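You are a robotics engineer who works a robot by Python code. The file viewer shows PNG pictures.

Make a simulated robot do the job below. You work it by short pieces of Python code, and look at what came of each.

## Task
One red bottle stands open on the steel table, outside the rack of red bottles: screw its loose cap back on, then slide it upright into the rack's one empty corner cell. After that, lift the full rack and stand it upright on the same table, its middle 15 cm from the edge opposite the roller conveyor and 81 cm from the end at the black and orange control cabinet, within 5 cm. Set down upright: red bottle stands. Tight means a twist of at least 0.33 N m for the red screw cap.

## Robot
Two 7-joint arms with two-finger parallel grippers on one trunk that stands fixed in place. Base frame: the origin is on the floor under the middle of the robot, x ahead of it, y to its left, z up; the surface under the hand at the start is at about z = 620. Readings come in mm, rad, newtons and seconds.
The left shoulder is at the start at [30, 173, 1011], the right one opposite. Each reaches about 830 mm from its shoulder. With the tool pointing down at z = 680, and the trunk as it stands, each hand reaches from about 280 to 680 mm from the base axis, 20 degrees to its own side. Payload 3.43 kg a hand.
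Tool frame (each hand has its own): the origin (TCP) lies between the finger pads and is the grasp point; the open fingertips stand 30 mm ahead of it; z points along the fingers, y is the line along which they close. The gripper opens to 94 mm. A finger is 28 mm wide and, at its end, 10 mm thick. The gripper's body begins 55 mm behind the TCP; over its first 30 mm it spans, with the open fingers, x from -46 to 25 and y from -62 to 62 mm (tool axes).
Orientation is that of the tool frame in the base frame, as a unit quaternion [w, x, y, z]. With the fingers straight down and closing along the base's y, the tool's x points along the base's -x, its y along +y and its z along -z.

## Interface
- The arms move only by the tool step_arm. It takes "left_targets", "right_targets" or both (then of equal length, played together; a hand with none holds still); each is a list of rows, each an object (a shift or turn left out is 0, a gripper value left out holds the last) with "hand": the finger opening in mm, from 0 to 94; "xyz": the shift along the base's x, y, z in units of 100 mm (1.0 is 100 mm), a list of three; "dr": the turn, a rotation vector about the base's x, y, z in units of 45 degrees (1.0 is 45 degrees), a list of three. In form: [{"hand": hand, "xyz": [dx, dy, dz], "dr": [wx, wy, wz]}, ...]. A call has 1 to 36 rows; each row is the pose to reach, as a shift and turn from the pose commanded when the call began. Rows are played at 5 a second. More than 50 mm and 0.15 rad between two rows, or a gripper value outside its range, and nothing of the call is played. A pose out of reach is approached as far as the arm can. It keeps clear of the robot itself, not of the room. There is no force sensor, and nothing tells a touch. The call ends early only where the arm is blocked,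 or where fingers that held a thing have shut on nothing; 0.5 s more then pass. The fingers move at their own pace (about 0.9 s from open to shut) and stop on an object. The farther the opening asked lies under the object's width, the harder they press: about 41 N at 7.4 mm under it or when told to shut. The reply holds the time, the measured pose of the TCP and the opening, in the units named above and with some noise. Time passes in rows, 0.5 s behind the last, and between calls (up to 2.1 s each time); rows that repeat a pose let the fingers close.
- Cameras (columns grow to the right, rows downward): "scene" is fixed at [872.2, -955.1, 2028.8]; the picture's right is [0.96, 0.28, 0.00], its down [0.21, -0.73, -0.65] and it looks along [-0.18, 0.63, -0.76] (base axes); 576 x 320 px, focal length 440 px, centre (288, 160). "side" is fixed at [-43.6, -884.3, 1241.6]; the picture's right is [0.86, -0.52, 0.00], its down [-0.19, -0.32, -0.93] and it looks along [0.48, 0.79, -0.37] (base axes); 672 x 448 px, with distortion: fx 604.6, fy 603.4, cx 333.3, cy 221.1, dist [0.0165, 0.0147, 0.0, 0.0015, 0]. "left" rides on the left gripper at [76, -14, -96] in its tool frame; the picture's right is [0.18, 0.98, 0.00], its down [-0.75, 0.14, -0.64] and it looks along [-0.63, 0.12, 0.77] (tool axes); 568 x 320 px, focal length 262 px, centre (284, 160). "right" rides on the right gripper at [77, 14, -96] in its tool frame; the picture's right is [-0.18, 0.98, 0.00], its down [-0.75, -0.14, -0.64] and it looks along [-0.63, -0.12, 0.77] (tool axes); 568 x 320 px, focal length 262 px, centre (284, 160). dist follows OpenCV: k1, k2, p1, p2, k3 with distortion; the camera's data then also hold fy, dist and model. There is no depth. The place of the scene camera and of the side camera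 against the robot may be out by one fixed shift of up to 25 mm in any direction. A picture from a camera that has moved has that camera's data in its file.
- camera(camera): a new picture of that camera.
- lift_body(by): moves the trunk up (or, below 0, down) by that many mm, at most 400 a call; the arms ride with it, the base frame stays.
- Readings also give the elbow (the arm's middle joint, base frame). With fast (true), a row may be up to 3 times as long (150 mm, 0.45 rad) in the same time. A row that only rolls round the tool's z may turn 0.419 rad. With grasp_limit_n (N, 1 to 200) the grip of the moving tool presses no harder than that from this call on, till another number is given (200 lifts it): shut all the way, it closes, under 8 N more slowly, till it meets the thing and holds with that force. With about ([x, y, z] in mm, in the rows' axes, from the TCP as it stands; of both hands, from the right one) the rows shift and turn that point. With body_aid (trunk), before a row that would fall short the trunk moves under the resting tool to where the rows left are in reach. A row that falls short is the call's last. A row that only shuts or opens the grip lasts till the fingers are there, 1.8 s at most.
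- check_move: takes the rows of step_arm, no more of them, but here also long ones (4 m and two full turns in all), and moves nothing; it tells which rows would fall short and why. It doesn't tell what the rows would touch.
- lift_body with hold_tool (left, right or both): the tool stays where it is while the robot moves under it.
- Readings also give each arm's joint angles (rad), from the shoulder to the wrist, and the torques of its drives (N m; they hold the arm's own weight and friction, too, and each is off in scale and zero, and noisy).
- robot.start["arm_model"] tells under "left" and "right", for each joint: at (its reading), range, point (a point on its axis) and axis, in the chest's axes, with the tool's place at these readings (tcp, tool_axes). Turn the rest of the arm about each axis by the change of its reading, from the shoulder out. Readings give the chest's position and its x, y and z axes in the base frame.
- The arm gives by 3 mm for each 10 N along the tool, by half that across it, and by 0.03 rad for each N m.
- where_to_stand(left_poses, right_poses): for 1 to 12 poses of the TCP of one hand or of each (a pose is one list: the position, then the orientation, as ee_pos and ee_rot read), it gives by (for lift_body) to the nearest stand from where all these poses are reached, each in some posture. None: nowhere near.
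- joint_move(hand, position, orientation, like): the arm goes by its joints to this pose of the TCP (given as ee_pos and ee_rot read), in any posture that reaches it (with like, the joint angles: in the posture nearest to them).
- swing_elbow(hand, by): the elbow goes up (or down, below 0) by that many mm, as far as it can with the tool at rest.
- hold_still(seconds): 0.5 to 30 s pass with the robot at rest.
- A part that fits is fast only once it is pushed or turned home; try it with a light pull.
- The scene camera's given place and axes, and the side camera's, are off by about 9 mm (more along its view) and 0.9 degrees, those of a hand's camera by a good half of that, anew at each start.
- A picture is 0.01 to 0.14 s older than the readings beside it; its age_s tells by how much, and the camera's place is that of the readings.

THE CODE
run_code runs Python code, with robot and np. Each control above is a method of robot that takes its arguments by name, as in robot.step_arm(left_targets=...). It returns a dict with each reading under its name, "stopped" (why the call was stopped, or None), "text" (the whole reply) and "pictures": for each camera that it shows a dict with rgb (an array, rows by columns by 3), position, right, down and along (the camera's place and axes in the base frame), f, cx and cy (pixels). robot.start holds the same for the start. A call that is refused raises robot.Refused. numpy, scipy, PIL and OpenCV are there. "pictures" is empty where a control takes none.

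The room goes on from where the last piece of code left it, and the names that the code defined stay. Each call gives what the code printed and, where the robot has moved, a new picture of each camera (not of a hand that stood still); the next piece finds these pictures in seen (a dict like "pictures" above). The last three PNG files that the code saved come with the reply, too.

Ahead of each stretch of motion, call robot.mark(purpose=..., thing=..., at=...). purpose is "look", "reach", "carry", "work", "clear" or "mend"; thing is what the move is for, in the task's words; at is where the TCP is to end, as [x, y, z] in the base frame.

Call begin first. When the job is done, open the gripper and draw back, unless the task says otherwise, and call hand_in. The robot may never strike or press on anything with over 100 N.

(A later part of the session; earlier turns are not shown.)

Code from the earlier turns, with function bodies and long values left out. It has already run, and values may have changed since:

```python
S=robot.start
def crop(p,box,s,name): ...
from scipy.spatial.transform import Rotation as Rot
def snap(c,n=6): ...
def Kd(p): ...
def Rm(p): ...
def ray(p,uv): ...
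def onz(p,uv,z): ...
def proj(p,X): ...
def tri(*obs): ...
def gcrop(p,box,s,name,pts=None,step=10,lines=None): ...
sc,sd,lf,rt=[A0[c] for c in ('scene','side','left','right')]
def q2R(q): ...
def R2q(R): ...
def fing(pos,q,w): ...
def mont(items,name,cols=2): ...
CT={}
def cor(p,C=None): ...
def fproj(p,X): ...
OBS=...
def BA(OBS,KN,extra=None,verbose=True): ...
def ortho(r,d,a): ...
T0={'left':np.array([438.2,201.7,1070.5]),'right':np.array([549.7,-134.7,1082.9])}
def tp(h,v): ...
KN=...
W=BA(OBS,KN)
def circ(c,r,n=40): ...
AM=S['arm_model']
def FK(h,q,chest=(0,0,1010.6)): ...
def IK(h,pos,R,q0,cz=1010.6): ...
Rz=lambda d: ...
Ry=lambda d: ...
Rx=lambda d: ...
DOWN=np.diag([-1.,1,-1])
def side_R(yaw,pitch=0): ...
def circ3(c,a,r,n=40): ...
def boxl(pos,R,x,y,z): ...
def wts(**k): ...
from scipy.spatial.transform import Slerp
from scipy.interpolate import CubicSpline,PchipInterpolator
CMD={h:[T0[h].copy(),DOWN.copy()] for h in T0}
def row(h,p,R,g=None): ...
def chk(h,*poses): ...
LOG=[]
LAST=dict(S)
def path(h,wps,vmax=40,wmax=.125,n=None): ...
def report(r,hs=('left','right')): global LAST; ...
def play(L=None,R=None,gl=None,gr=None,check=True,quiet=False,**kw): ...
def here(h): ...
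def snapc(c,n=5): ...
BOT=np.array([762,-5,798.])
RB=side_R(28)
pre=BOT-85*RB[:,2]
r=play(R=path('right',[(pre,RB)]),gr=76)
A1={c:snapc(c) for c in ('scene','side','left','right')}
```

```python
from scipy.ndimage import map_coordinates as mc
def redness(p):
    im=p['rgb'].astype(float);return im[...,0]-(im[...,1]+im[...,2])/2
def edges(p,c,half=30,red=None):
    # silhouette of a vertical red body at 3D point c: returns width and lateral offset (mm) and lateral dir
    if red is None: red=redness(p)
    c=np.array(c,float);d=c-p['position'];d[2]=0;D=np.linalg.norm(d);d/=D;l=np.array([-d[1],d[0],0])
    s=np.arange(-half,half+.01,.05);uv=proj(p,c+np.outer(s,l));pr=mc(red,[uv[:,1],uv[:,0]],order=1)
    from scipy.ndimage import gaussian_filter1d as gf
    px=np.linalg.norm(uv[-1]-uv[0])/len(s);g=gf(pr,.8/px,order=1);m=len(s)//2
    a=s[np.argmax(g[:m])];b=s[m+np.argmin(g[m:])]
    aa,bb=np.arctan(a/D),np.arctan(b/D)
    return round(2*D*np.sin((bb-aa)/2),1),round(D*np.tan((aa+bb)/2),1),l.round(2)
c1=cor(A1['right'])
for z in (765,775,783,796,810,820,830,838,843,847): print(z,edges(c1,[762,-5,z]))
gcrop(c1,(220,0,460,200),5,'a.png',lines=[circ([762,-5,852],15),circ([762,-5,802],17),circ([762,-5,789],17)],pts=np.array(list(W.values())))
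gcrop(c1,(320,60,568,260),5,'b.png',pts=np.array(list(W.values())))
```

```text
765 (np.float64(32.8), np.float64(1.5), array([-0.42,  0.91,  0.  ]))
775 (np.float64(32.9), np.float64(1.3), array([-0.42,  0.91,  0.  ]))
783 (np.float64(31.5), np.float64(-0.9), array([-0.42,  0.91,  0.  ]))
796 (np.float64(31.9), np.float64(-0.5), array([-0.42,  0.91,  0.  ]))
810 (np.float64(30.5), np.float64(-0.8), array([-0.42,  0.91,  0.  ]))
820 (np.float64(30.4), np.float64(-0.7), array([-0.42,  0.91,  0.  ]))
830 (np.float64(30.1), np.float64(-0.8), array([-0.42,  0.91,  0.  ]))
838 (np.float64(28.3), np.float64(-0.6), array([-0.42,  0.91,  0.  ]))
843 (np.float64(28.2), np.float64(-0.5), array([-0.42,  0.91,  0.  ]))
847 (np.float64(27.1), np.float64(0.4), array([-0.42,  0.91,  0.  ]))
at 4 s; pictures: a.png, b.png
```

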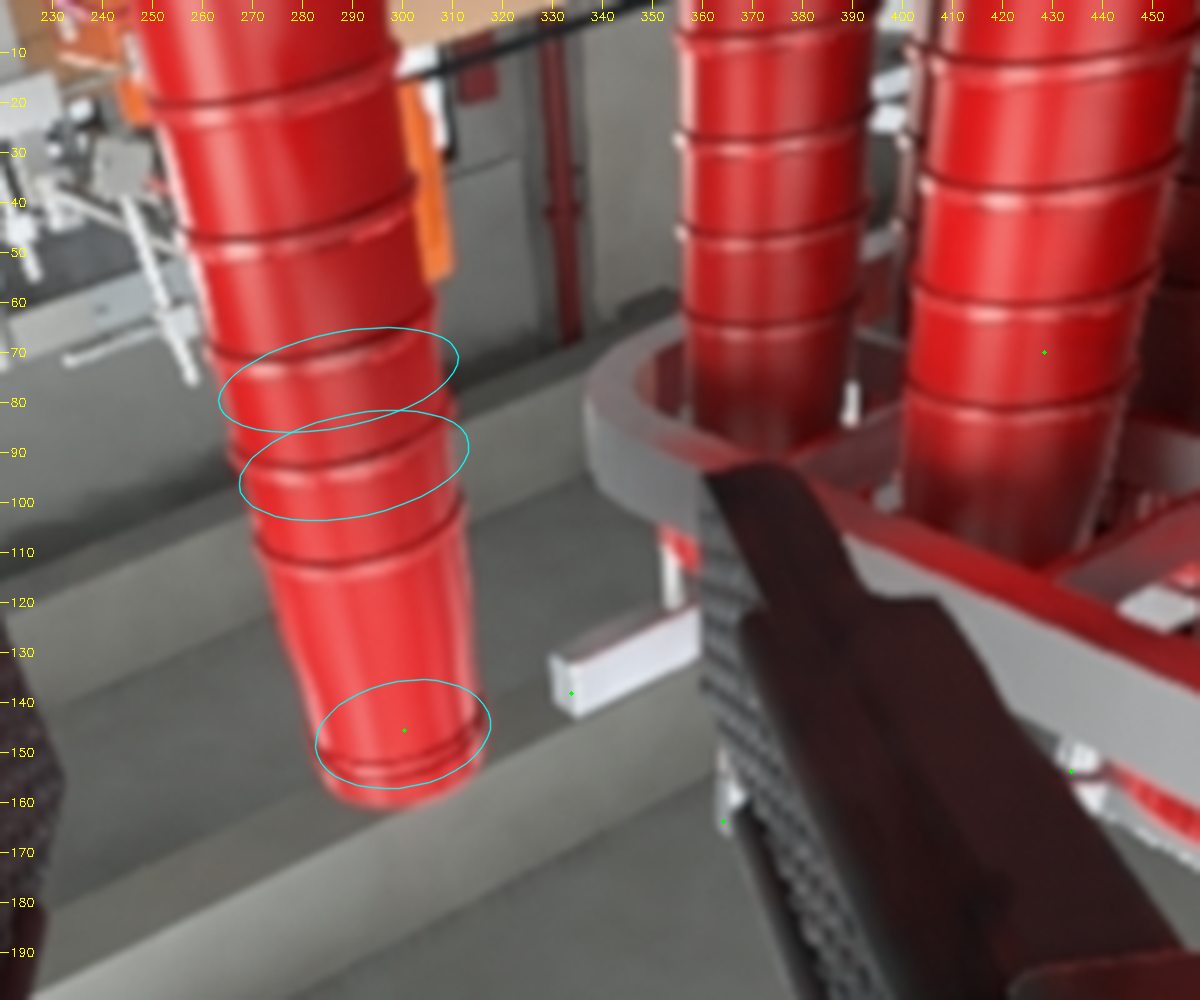

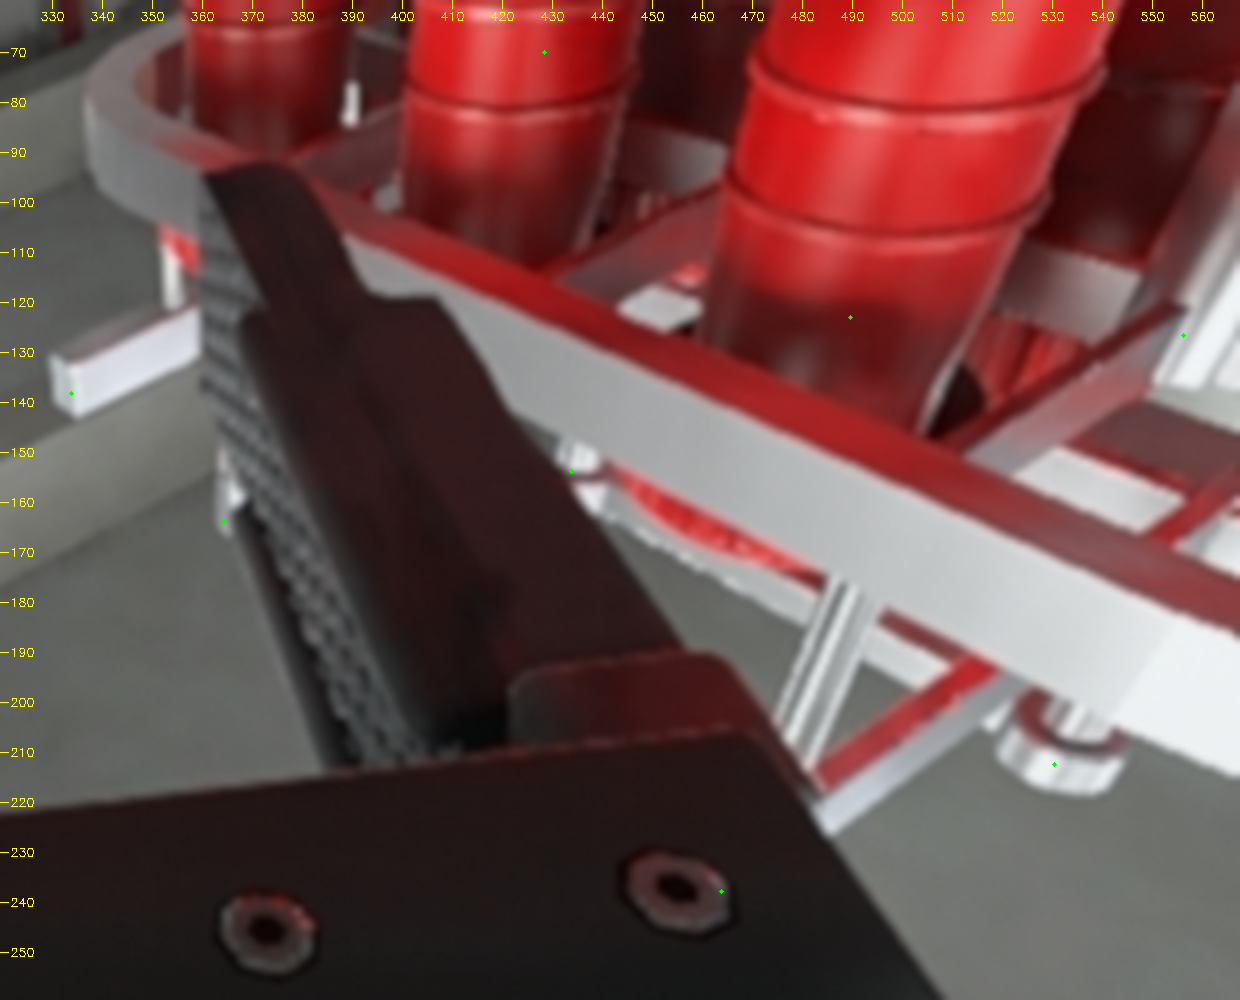

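```python
BOT=np.array([760.5,-5.3,801.])
robot.mark(purpose='reach',thing='red bottle',at=(BOT-14*RB[:,2]).tolist())
pp=path('right',[(BOT-14*RB[:,2],RB)],vmax=22)
r=play(R=pp+[pp[-1]],gr=list(np.linspace(72,52,len(pp)))+[0],grasp_limit_n=200)
A2={c:snapc(c) for c in ('scene','side','right')}
c1=cor(A2['right'])
for z in (765,775,820,830,838,843,847): print(z,edges(c1,[BOT[0],BOT[1],z],half=24))
gcrop(c1,(150,0,440,260),4,'a.png',lines=[circ([BOT[0],BOT[1],853],15),circ([BOT[0],BOT[1],809],17),circ([BOT[0],BOT[1],781],17)])
```

```text
t 6.2 stopped None chest [0.3, 0.1, 1011.9]
right [747.8 -10.6 802.6] err [-0.3  1.3  1.6] [ 0.22 -0.2   0.17] w 27.4 
  q [-0.093, 1.508, -0.234, 0.972, -0.534, -0.909, 0.225] tau [-7.01, -20.63, -0.12, -5.01, 0.16, -0.96, 0.02] elb [351.2, -149.1, 1003.2]
765 (np.float64(30.6), np.float64(-0.1), array([-0.38,  0.93,  0.  ]))
775 (np.float64(30.0), np.float64(-0.2), array([-0.38,  0.93,  0.  ]))
820 (np.float64(25.7), np.float64(-2.3), array([-0.38,  0.93,  0.  ]))
830 (np.float64(26.5), np.float64(-1.2), array([-0.38,  0.93,  0.  ]))
838 (np.float64(26.1), np.float64(-0.9), array([-0.38,  0.93,  0.  ]))
843 (np.float64(26.1), np.float64(-0.9), array([-0.38,  0.93,  0.  ]))
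847 (np.float64(26.2), np.float64(-0.9), array([-0.38,  0.93,  0.  ]))
at 6 s; pictures: scene, right, side, a.png
```

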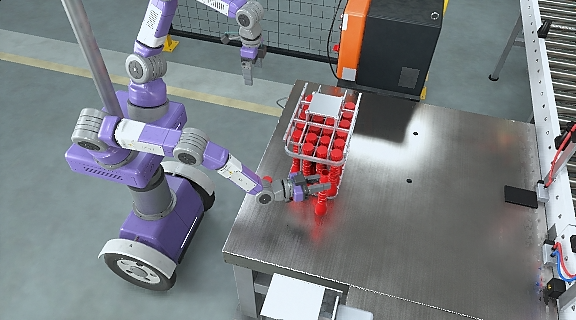

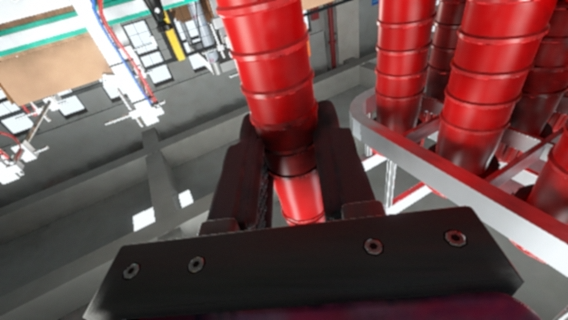

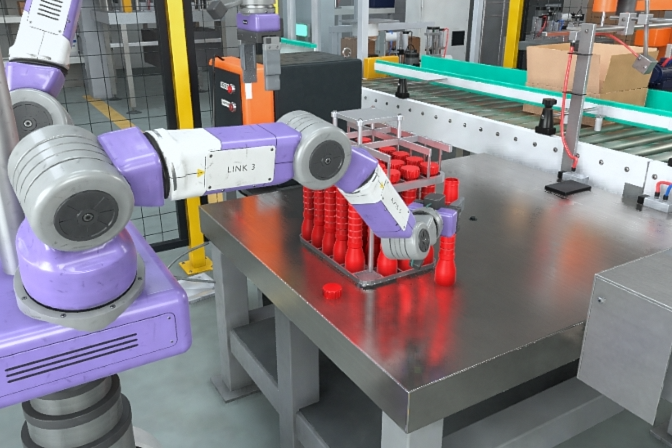

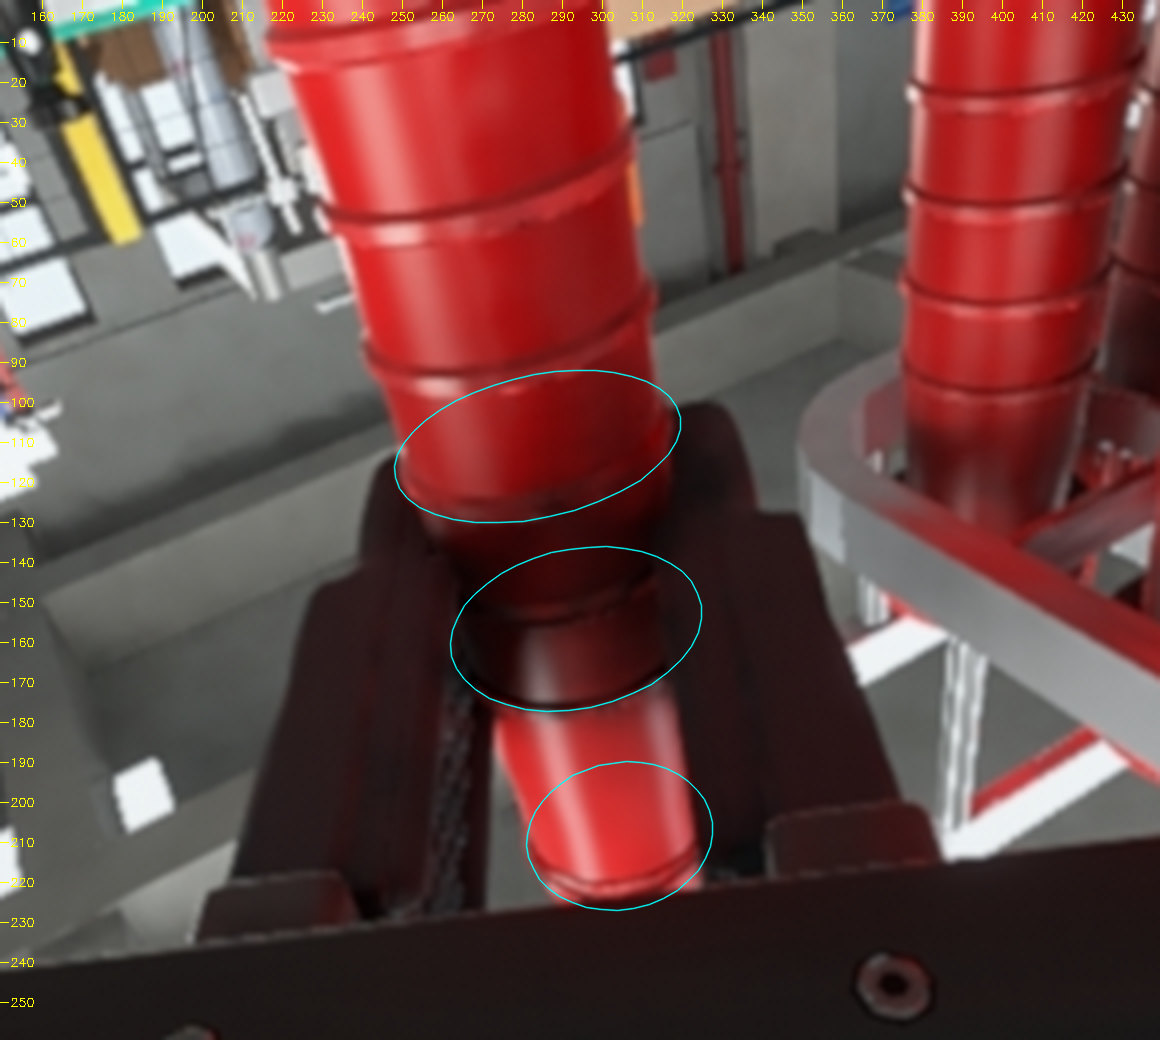

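```python
SP=np.array([550,-65,801.]);p0=CMD['right'][0];p1=SP-14*RB[:,2]+[0,0,.7]
robot.mark(purpose='carry',thing='red bottle',at=p1.tolist())
pp=path('right',[(p0+.05*(p1-p0)+[0,0,14],RB),(p0+.5*(p1-p0)+[0,0,24],RB),(p0+.96*(p1-p0)+[0,0,14],RB),(p1,RB)],vmax=24)
r=play(R=pp)
A3={c:snapc(c) for c in ('scene','side','left','right')}
L=[circ([SP[0],SP[1],853],14),circ([SP[0],SP[1],640],23)]
mont([(cor(A3['side']),(350,180,440,340),6,dict(lines=L)),(cor(A3['scene']),(235,140,305,230),10,dict(lines=L))],'a.png')
gcrop(cor(A3['left']),(20,0,260,170),5,'b.png',lines=L)
```

```text
t 9.1 stopped None chest [0.0, -0.7, 1010.7]
right [537.  -71.2 802.3] err [-0.6  0.4  0.6] [0.08 0.02 0.07] w 27.4 
  q [-0.07, 1.18, -0.283, 2.035, -0.527, -1.592, -0.112] tau [-6.03, -16.79, -0.35, -0.96, -0.15, -1.28, -0.11] elb [344.5, -193.5, 1103.1]
at 9 s; pictures: scene, right, side, a.png, b.png
```

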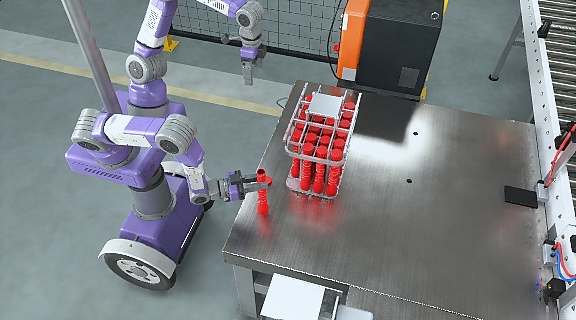

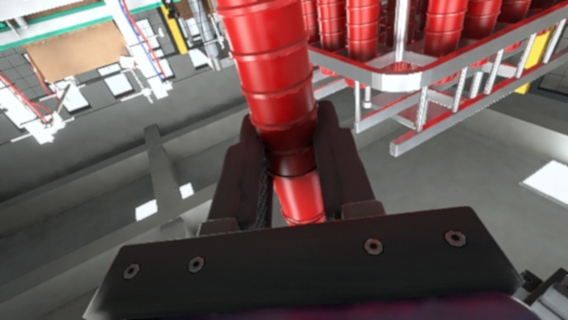

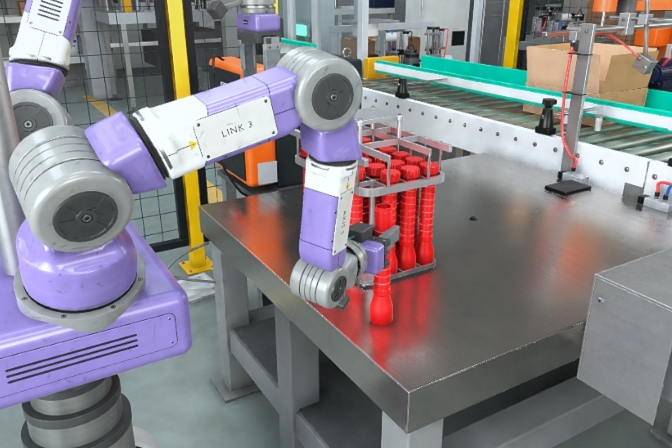

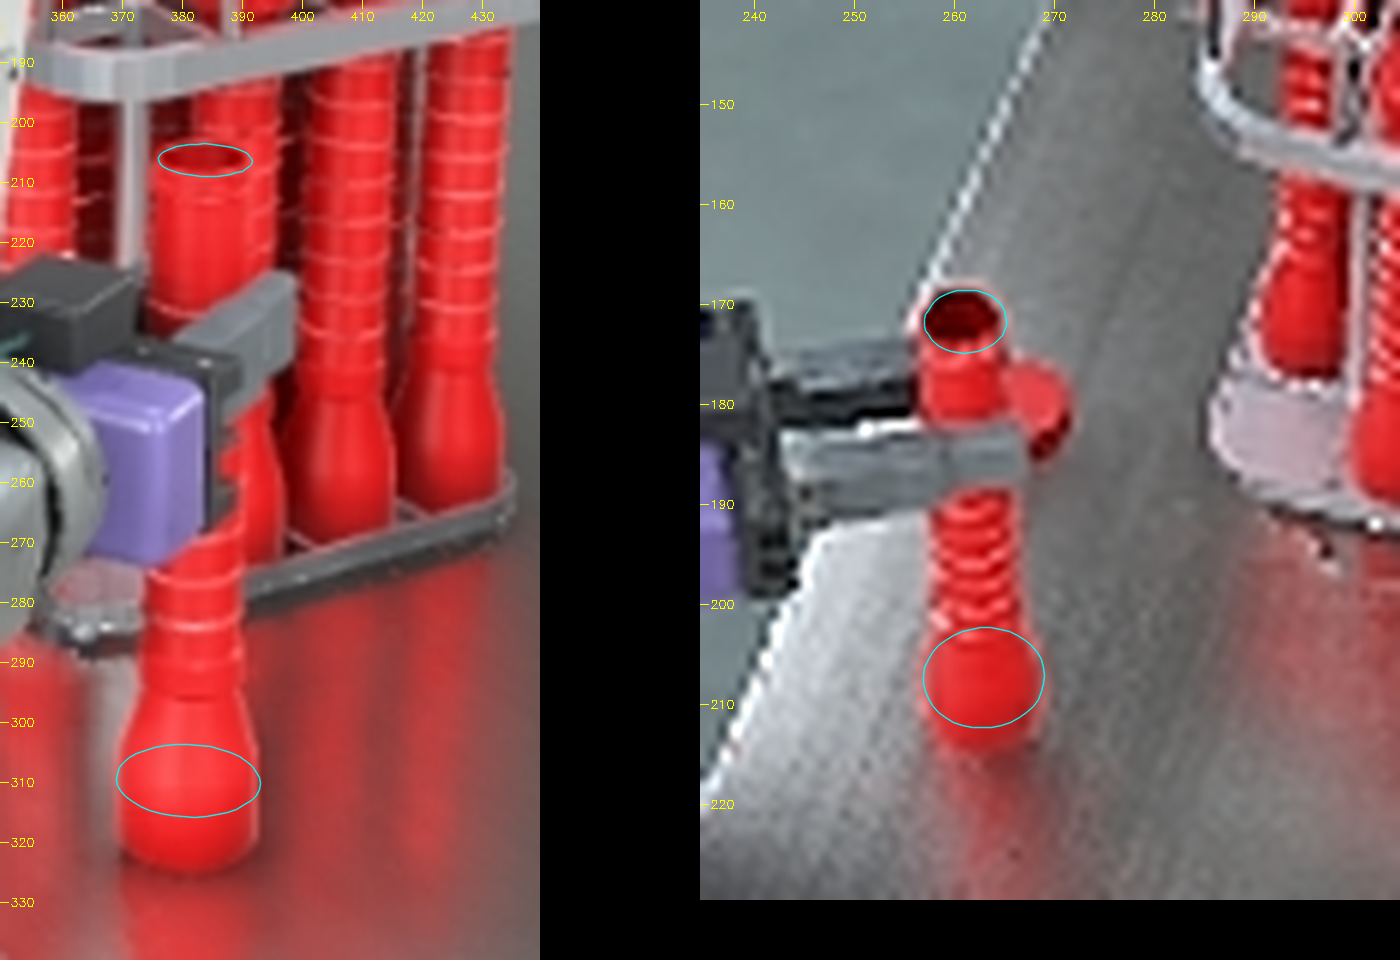

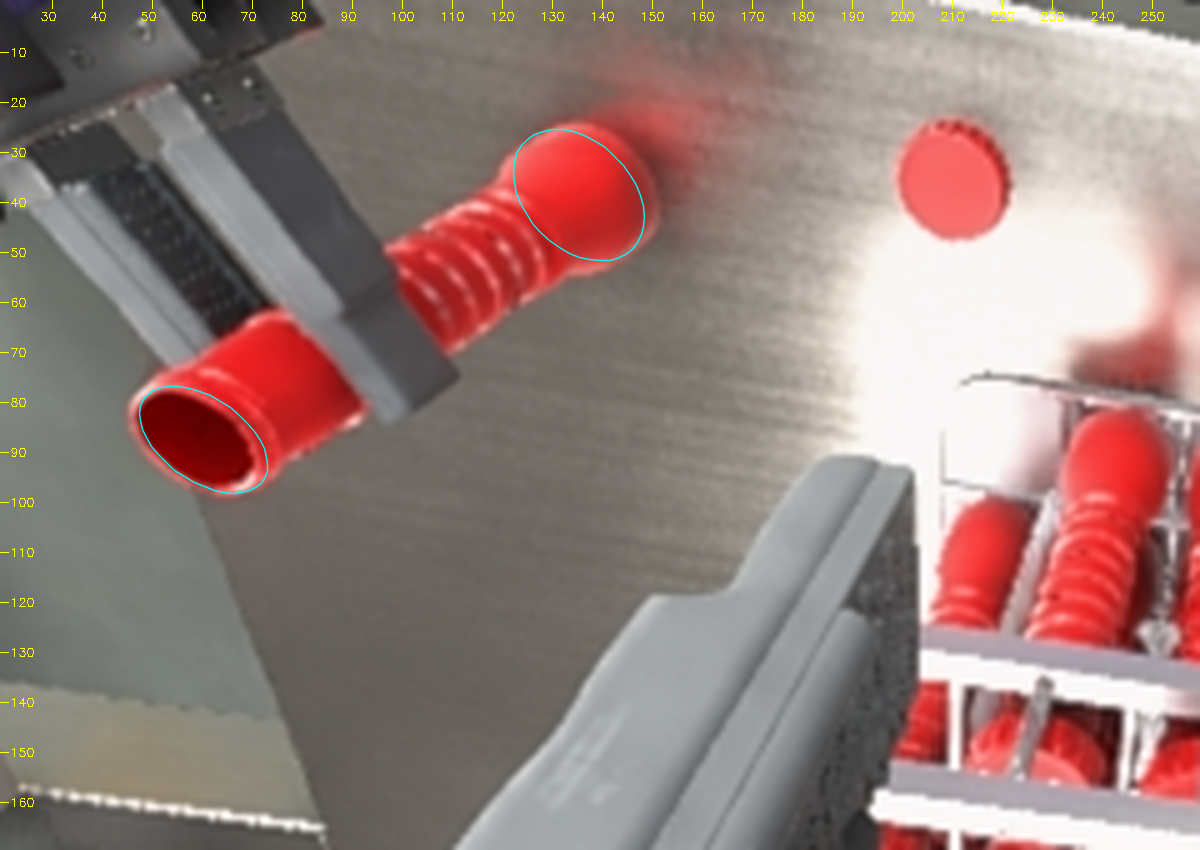

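```python
RC=Rz(125)@DOWN
robot.mark(purpose='reach',thing='red screw cap',at=[521,71,651])
pp=path('left',[([488,125,900],Rz(80)@DOWN),([513,82,790],Rz(120)@DOWN),([520,72,705],RC)])
r=play(L=pp,gl=list(np.linspace(90,60,len(pp))))
A4={c:snapc(c) for c in ('scene','side','left','right')}
c1=cor(A4['left'])
gcrop(c1,(180,0,400,180),5,'a.png',lines=[circ(W['cap'],18.5),circ(W['cap']-[0,0,16],18.5)])
```

```text
t 13.8 stopped None chest [0.0, -0.7, 1010.7]
left [518.5  71.1 703.7] err [-1.5 -0.9 -1.3] [ 0.26 -0.   -0.18] w 59.9 
  q [-0.408, 1.19, -0.429, 1.461, 0.089, 0.607, 2.328] tau [-8.16, -18.78, -1.09, -2.52, -0.05, 0.05, 0.07] elb [322.4, 104.0, 1128.7]
at 14 s; pictures: scene, right, left, side, a.png
```

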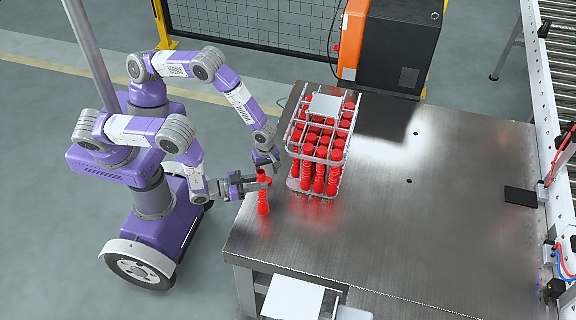

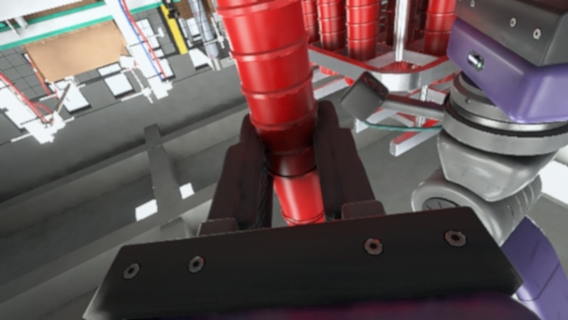

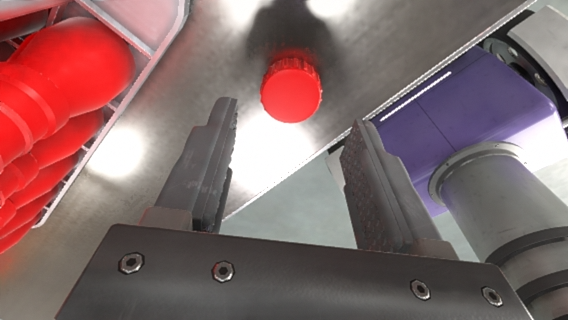

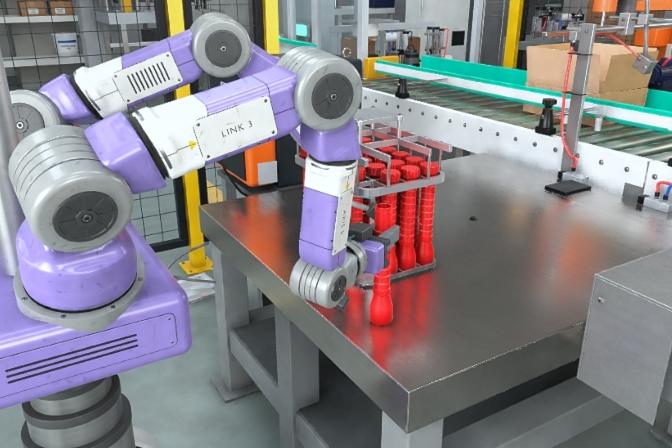

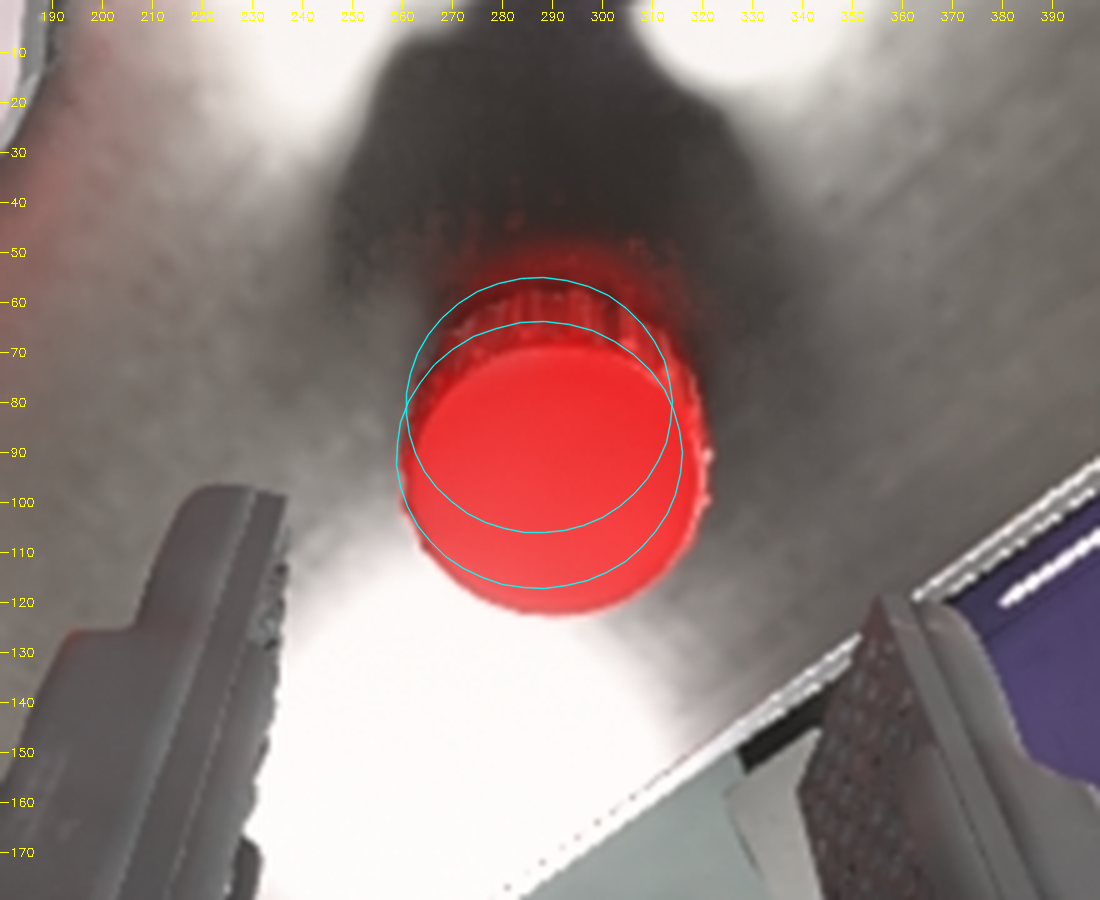

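```python
gcrop(cor(A3['right']),(330,10,568,170),6,'a.png',pts=np.array(list(W.values())))
gcrop(cor(A4['left']),(10,0,210,240),5,'b.png',pts=np.array(list(W.values())))
gcrop(cor(A4['left']),(200,0,568,240),4,'c.png',lines=[np.linspace(W['tc_near'],W['tc_far'],30)[5:25]])
print(fproj(cor(A4['left']),W['cap']))
```

```text
[287.32   92.354]
at 14 s; pictures: a.png, b.png, c.png
```

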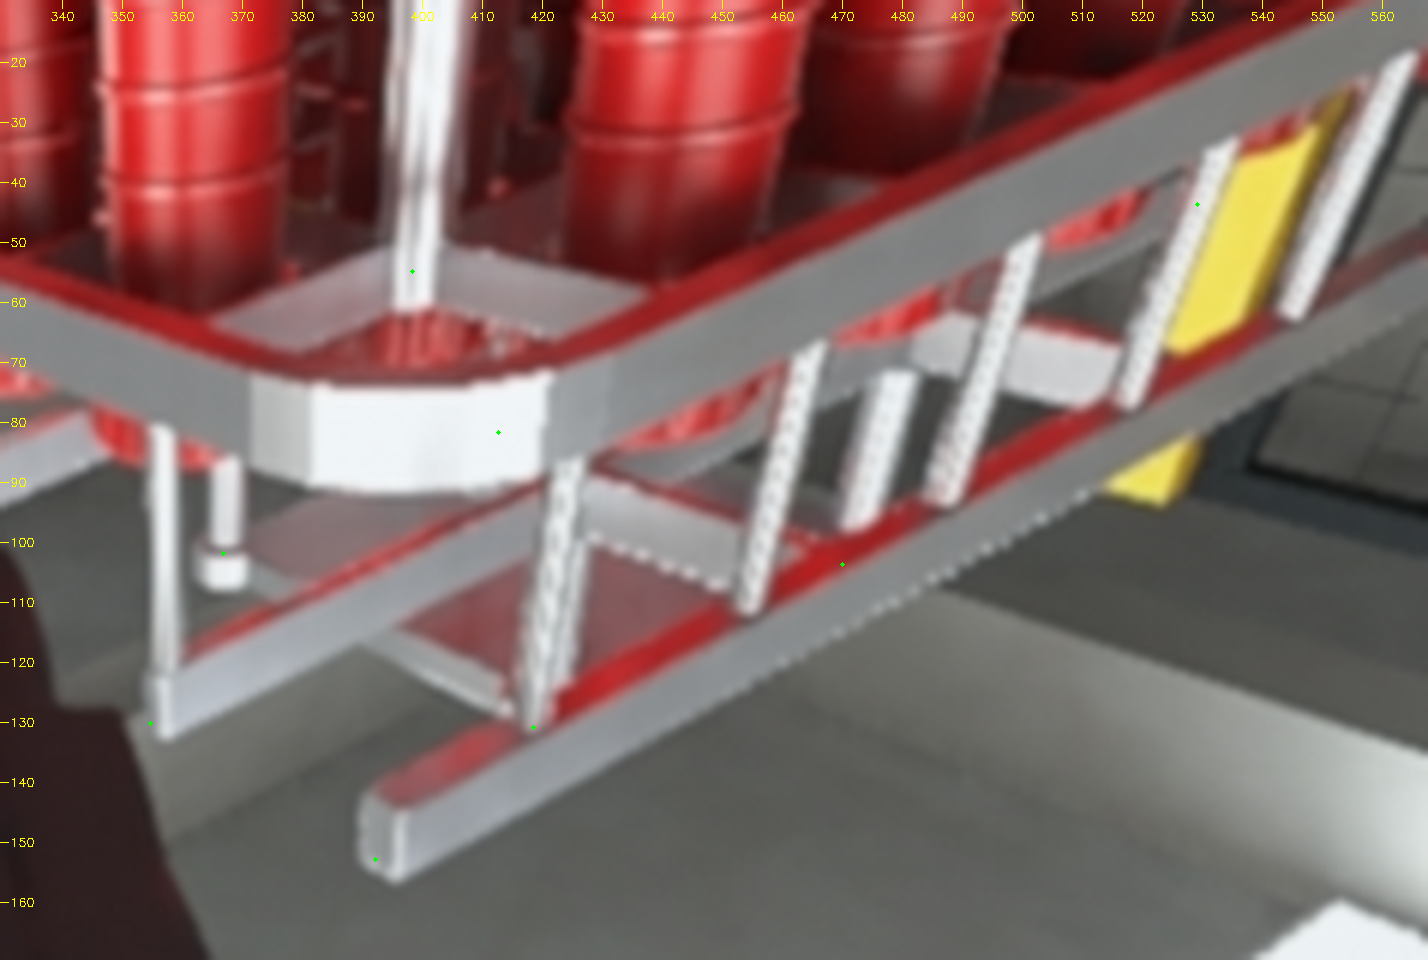

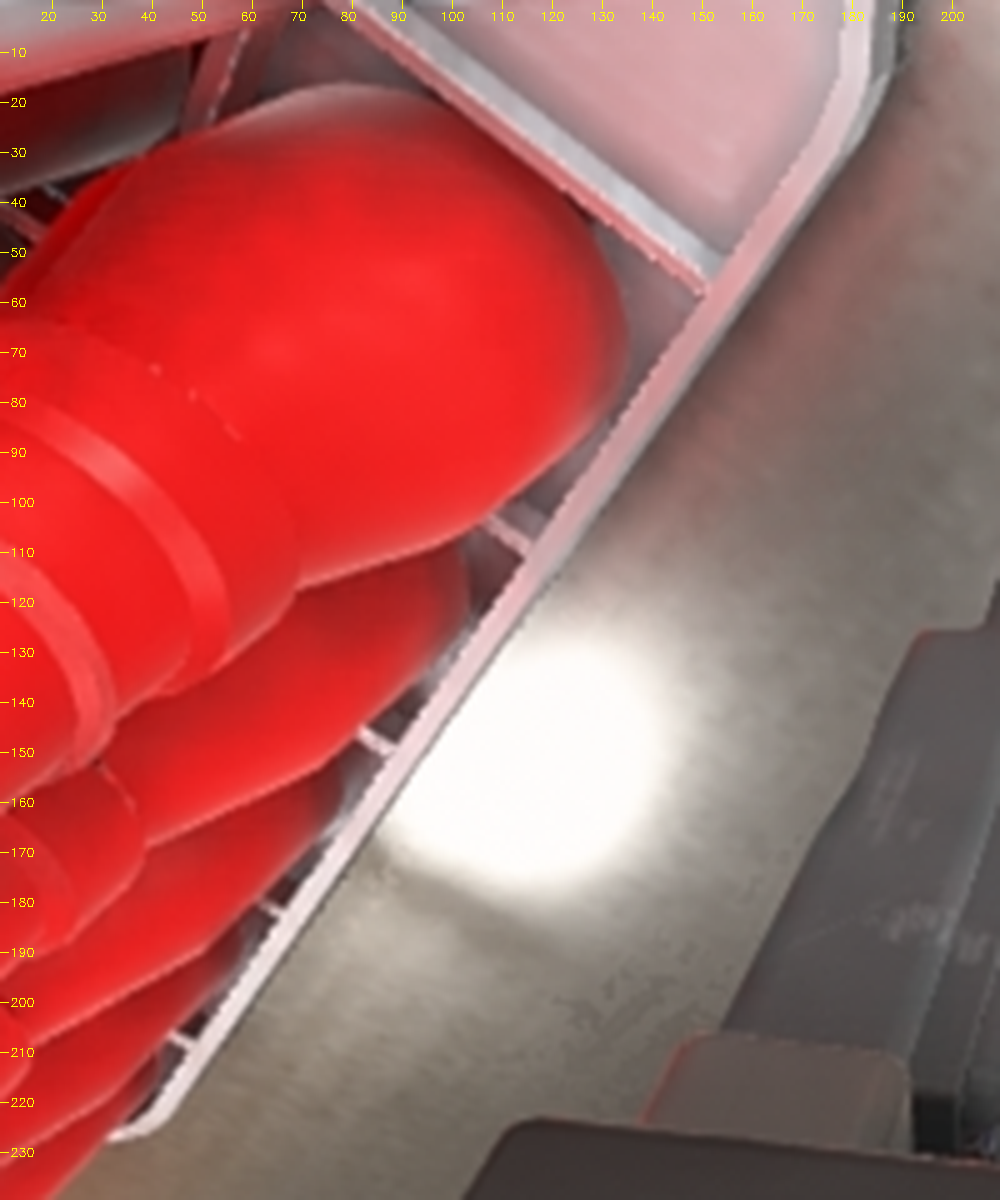

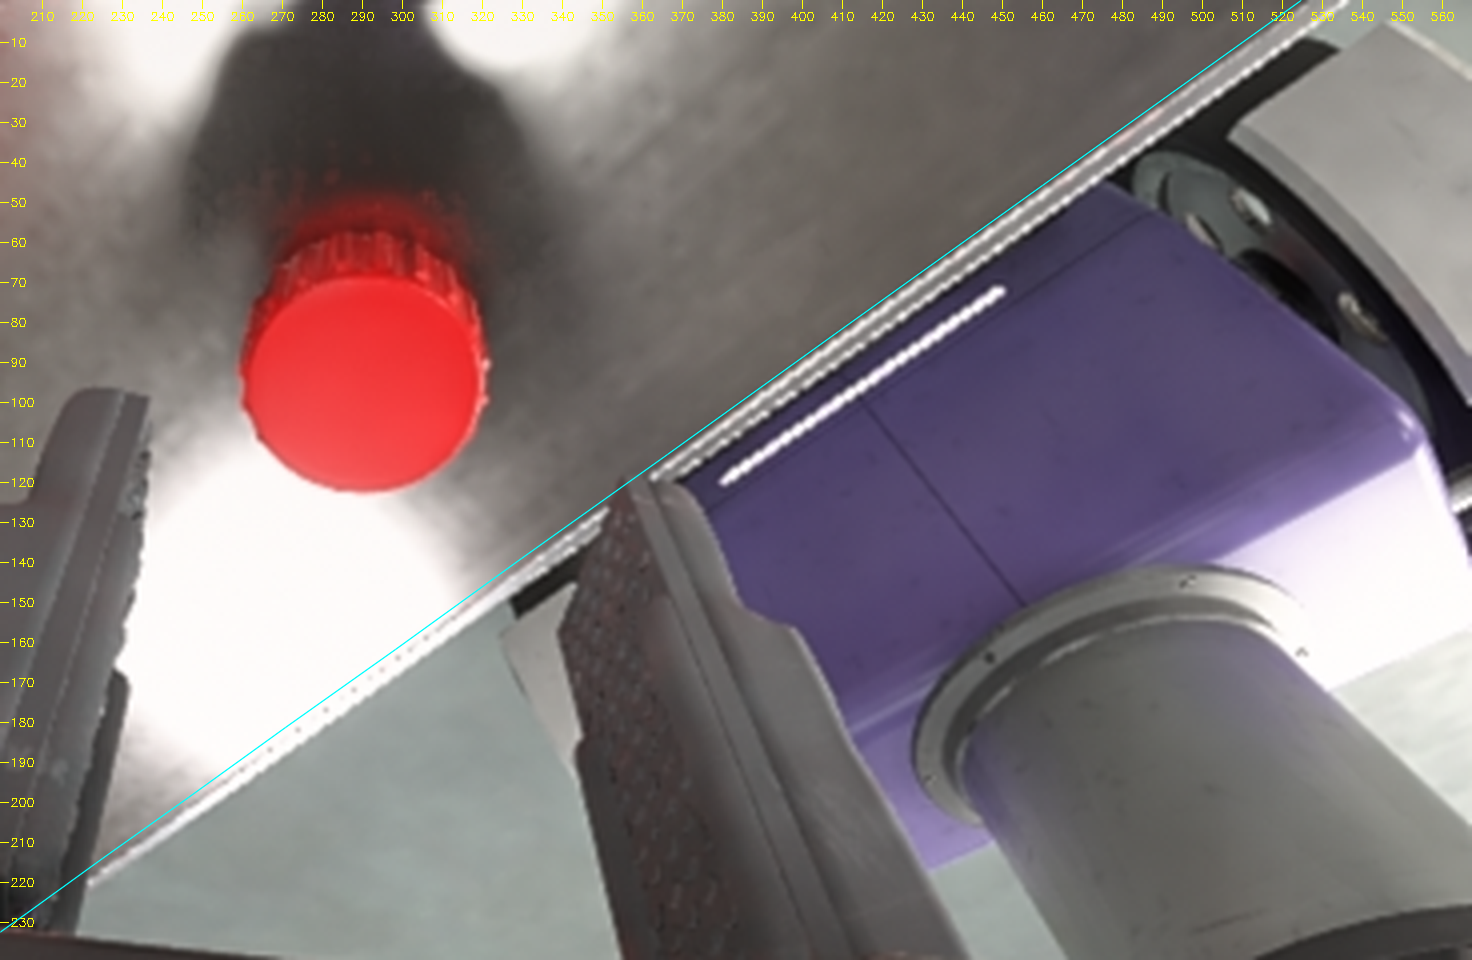

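```python
l4=A4['left'];r3=A3['right'];r1=A1['right']
OBS['cap'].append((l4,(290.5,97.3)))
OBS['rl0'].append((r3,(393.3,155)));OBS['il0'].append((r3,(357.5,132.7)));OBS['p10'].append((r3,(367,106.3)))
OBS['rr0'].append((r1,(332.8,140.8)));OBS['ir0'].append((r1,(364.8,166.5)))
OBS['neck']=[(A3['scene'],(260.6,171.5)),(A3['side'],(383.3,206)),(A3['left'],(59.3,87.6))]
OBS['btop'].append((r1,(299.8,149.5)))
OBS['d1']=[(l4,(151.3,57.7)),(lf,(233.3,79.3)),(sd,(352.3,273.7))]
OBS['d2']=[(l4,(114.8,110.2)),(lf,(256.5,83))]
OBS['d3']=[(l4,(88,150)),(lf,(280.7,86.5))]
def extra(X):
    return [(X['d1'][2]-X['d2'][2])/.5,(X['d1'][2]-X['d3'][2])/.5]+[(X[k][2]-X['rl0'][2])/.5 for k in('rl1','rr0','il0','il1','ir0')]+[(X[k][2]-X['p00'][2])/.5 for k in('p10','p01','p11')]
W=BA(OBS,KN,extra)
print(onz(cor(l4),(290.5,97.3),W['cap'][2]))
def toolpose(p):
    h=p['cam'];R=Rm(p).T@Rm(CT[h]);return p['position']-R@CT[h]['position'],R
for p in (lf,l4,rt,r1,A2['right'],r3,A4['right']): print(toolpose(p)[0])
```

```text
tc_near [ 458.9 -266.8  617.2] [[0.3, 0.4], [-0.2, 0.0]]
tc_far [461.4 741.2 617.1] [[0.1, -0.3], [-0.7, -0.5], [-0.4, 0.0]]
tjoin [ 919.2 -269.4  617.1] [[-0.3, -0.2], [0.4, 0.1], [-0.6, 0.3]]
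hole [1069.1  241.5  617.4] [[0.0, -0.0], [-0.0, 0.1]]
cap [518.3  70.8 635.3] [[-0.1, 0.0], [-0.1, -0.2], [0.1, -0.1], [0.0, -0.1]]
btop [758.7  -7.  852. ] [[-0.1, 0.6], [0.3, -0.1], [0.2, -0.0]]
p00 [646.6 167.  955.3] [[0.2, -0.4], [-0.3, 0.6], [-0.2, 0.2]]
p10 [751.5 167.4 955.2] [[-1.0, -0.8], [0.1, -0.4], [-0.2, -0.2]]
p01 [646.2 271.  955.4] [[0.4, 0.2], [-0.2, 0.4], [-0.0, -0.0]]
p11 [752.3 273.2 955.2] [[0.1, 0.5], [-0.2, -0.4]]
rl0 [591.7  57.8 902.9] [[-0.2, -0.2], [0.6, 0.2], [0.1, -0.1], [-0.0, 0.1]]
rl1 [592.7 380.3 903. ] [[0.1, -0.2], [-0.0, 0.5]]
rr0 [807.4  58.9 902.8] [[0.1, 0.3], [0.6, -0.1], [0.4, 0.2]]
il0 [646.7  56.9 903. ] [[-0.4, -0.1], [0.0, 0.0], [0.4, -0.3], [-1.7, -0.2]]
il1 [647.6 382.  903. ] [[-0.1, 0.1], [0.2, 0.4], [0.2, 0.0]]
ir0 [751.3  56.5 902.8] [[-0.0, -0.3], [0.3, -0.1], [0.1, 0.1]]
cpost [647.3 116.4 835.7] [[0.2, -0.0], [0.1, -0.1]]
cpostb [645.9 116.3 619.9] [[0.0, -0.0], [0.0, -0.0]]
neck [547.4 -65.1 853.9] [[0.2, -0.0], [-0.0, -0.0], [-0.0, -0.0]]
d1 [595.3 116.  629.1] [[-0.2, -0.1], [-0.9, -0.8], [-0.8, -0.9]]
d2 [595.6 167.9 629.2] [[0.1, -0.2], [0.6, -0.0]]
d3 [595.5 218.6 629.1] [[0.1, -0.0], [0.1, 0.5]]
KN [[-0.2, -0.2], [0.2, -0.2], [-0.6, 0.5], [0.1, 0.6], [0.6, 0.5]]
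TO [[0.8, -0.2], [-0.2, 1.0], [-0.1, -0.2], [-0.7, 0.0], [0.2, 0.3], [-0.2, -0.1], [-0.3, 0.8]]
SCR [[-0.1, 0.1], [0.1, 0.1], [-0.0, -0.0], [0.0, -0.0], [-0.2, -0.3], [0.1, -0.3], [0.2, 0.1], [-0.2, 0.3]] [ 13.481  30.12   23.949 -62.578  21.117  38.501]
scene [ 9.928 18.065  5.866] [ 0.472  0.54  -0.167]
side [ 2.085  9.287 -7.246] [-0.017 -0.507  0.407]
left [-4.197 -4.422  5.845] [ 0.611 -0.256  0.045]
right [-3.879 -1.751 -1.365] [ 0.67   0.108 -0.14 ]
[518.251  70.862 635.308]
[ 438.709  200.978 1071.424]
[517.806  70.612 704.731]
[ 550.134 -134.877 1082.724]
[688.283 -44.727 797.961]
[747.8   -11.983 801.45 ]
[537.045 -72.278 802.648]
[537.233 -72.291 802.973]
at 14 s; pictures: none, as the robot has not moved
```

```python
pc=CMD['left'][0]+[.4,.2,-52.5]
robot.mark(purpose='reach',thing='red screw cap',at=pc.tolist())
pp=path('left',[(pc,RC)],vmax=20)
r=play(L=pp+[pp[-1]],gl=[56]*len(pp)+[0],grasp_limit_n=22)
A5={c:snapc(c) for c in ('left',)}
def tview(p):
    q=dict(CT[p['cam']]);q['rgb']=p['rgb'];return cor(q)
gcrop(tview(A5['left']),(200,40,400,220),5,'a.png',lines=[circ([0,0,17],18.5),circ([0,0,33.5],19.5)])
```

```text
t 16.7 stopped None chest [0.0, -0.7, 1010.7]
left [519.5  72.  652.2] err [-0.9 -0.2 -0.3] [ 0.26 -0.   -0.18] w 38.1 
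  q [-0.354, 1.314, -0.415, 1.381, 0.105, 0.553, 2.314] tau [-8.45, -19.02, -1.14, -2.49, -0.01, 0.04, 0.06] elb [336.6, 101.1, 1092.4]
at 17 s; pictures: scene, left, side, a.png
```

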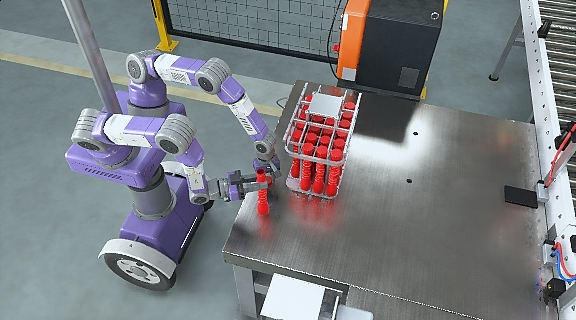

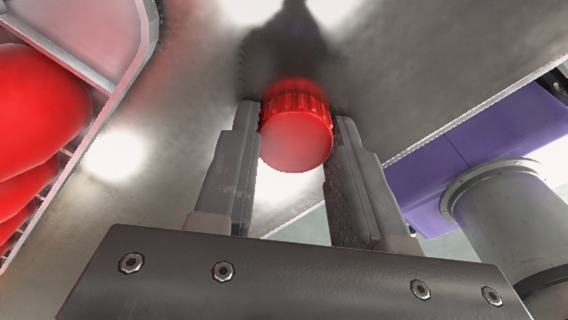

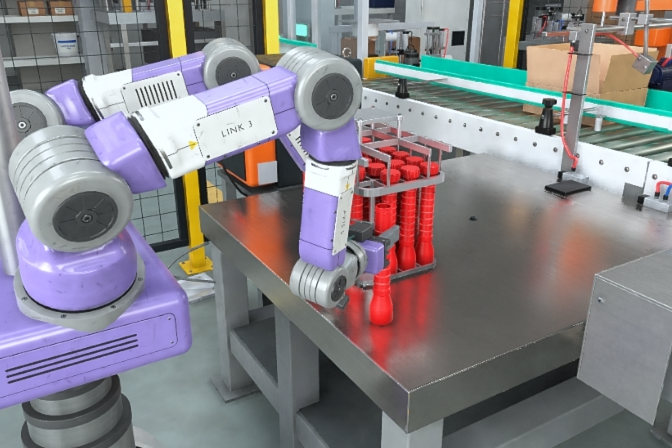

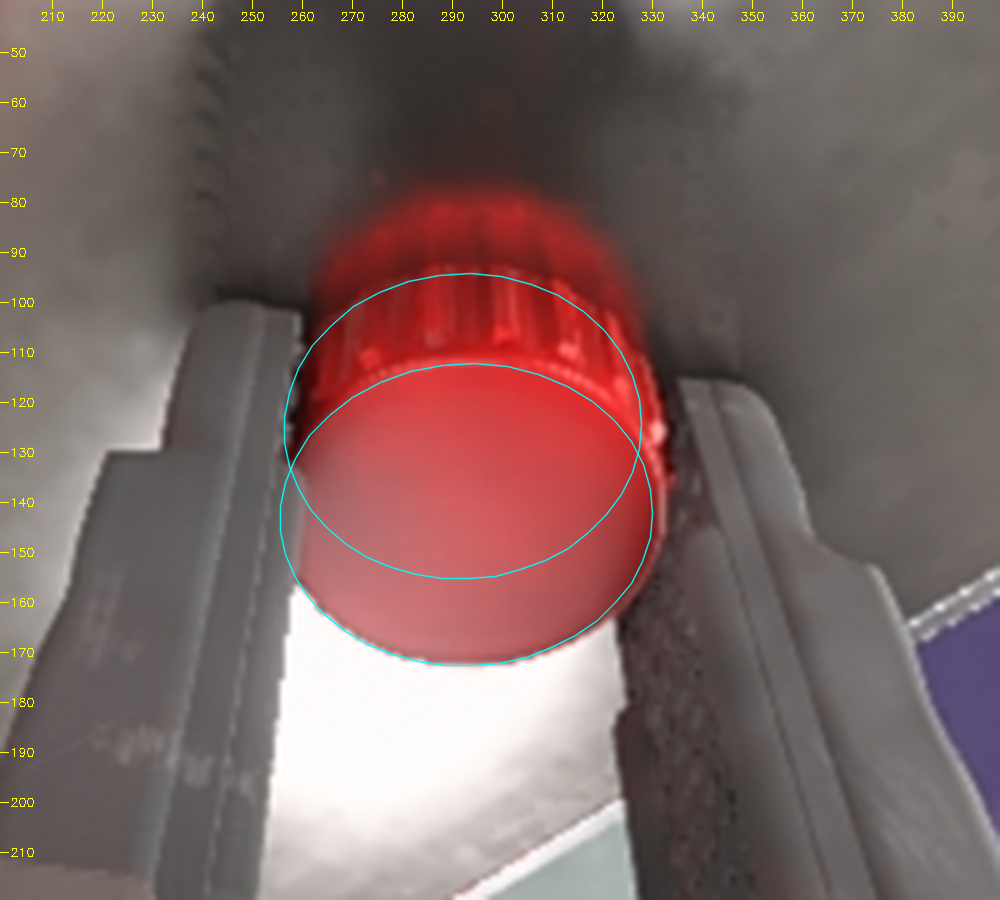

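```python
RC2=Rz(140)@DOWN
robot.mark(purpose='carry',thing='red screw cap',at=[548.5,-64.5,880])
pp=path('left',[([517,78,760],RC),([519,68,875],RC),([533,5,932],Rz(133)@DOWN),([548.6,-64.4,932],RC2)],vmax=36)
r=play(L=pp)
A6={c:snapc(c) for c in ('scene','side','left','right')}
c1=cor(A6['left']);tpos,tR=toolpose(A6['left']);print(tpos)
N=W['neck']
gcrop(c1,(220,20,370,180),7,'a.png',lines=[circ(N,14.5),circ(N,12)])
L=[circ(N,14.5),circ(tpos-[0,0,33.5],20),circ(tpos-[0,0,17],18.5)]
mont([(cor(A6['side']),(355,155,415,235),11,dict(lines=L)),(cor(A6['scene']),(235,130,295,210),11,dict(lines=L))],'b.png')
```

```text
t 19.8 stopped None chest [0.0, -0.6, 1011.1]
left [547.8 -65.2 930.4] err [-0.8 -0.8 -1.6] [0.   0.   0.23] w 38.1 
  q [-0.691, 1.107, -0.51, 0.948, 0.138, 1.297, 2.812] tau [-7.32, -19.47, -1.6, -3.96, 0.07, -0.08, 0.06] elb [275.0, 46.8, 1182.7]
[547.695 -64.871 930.482]
at 20 s; pictures: scene, left, side, a.png, b.png
```

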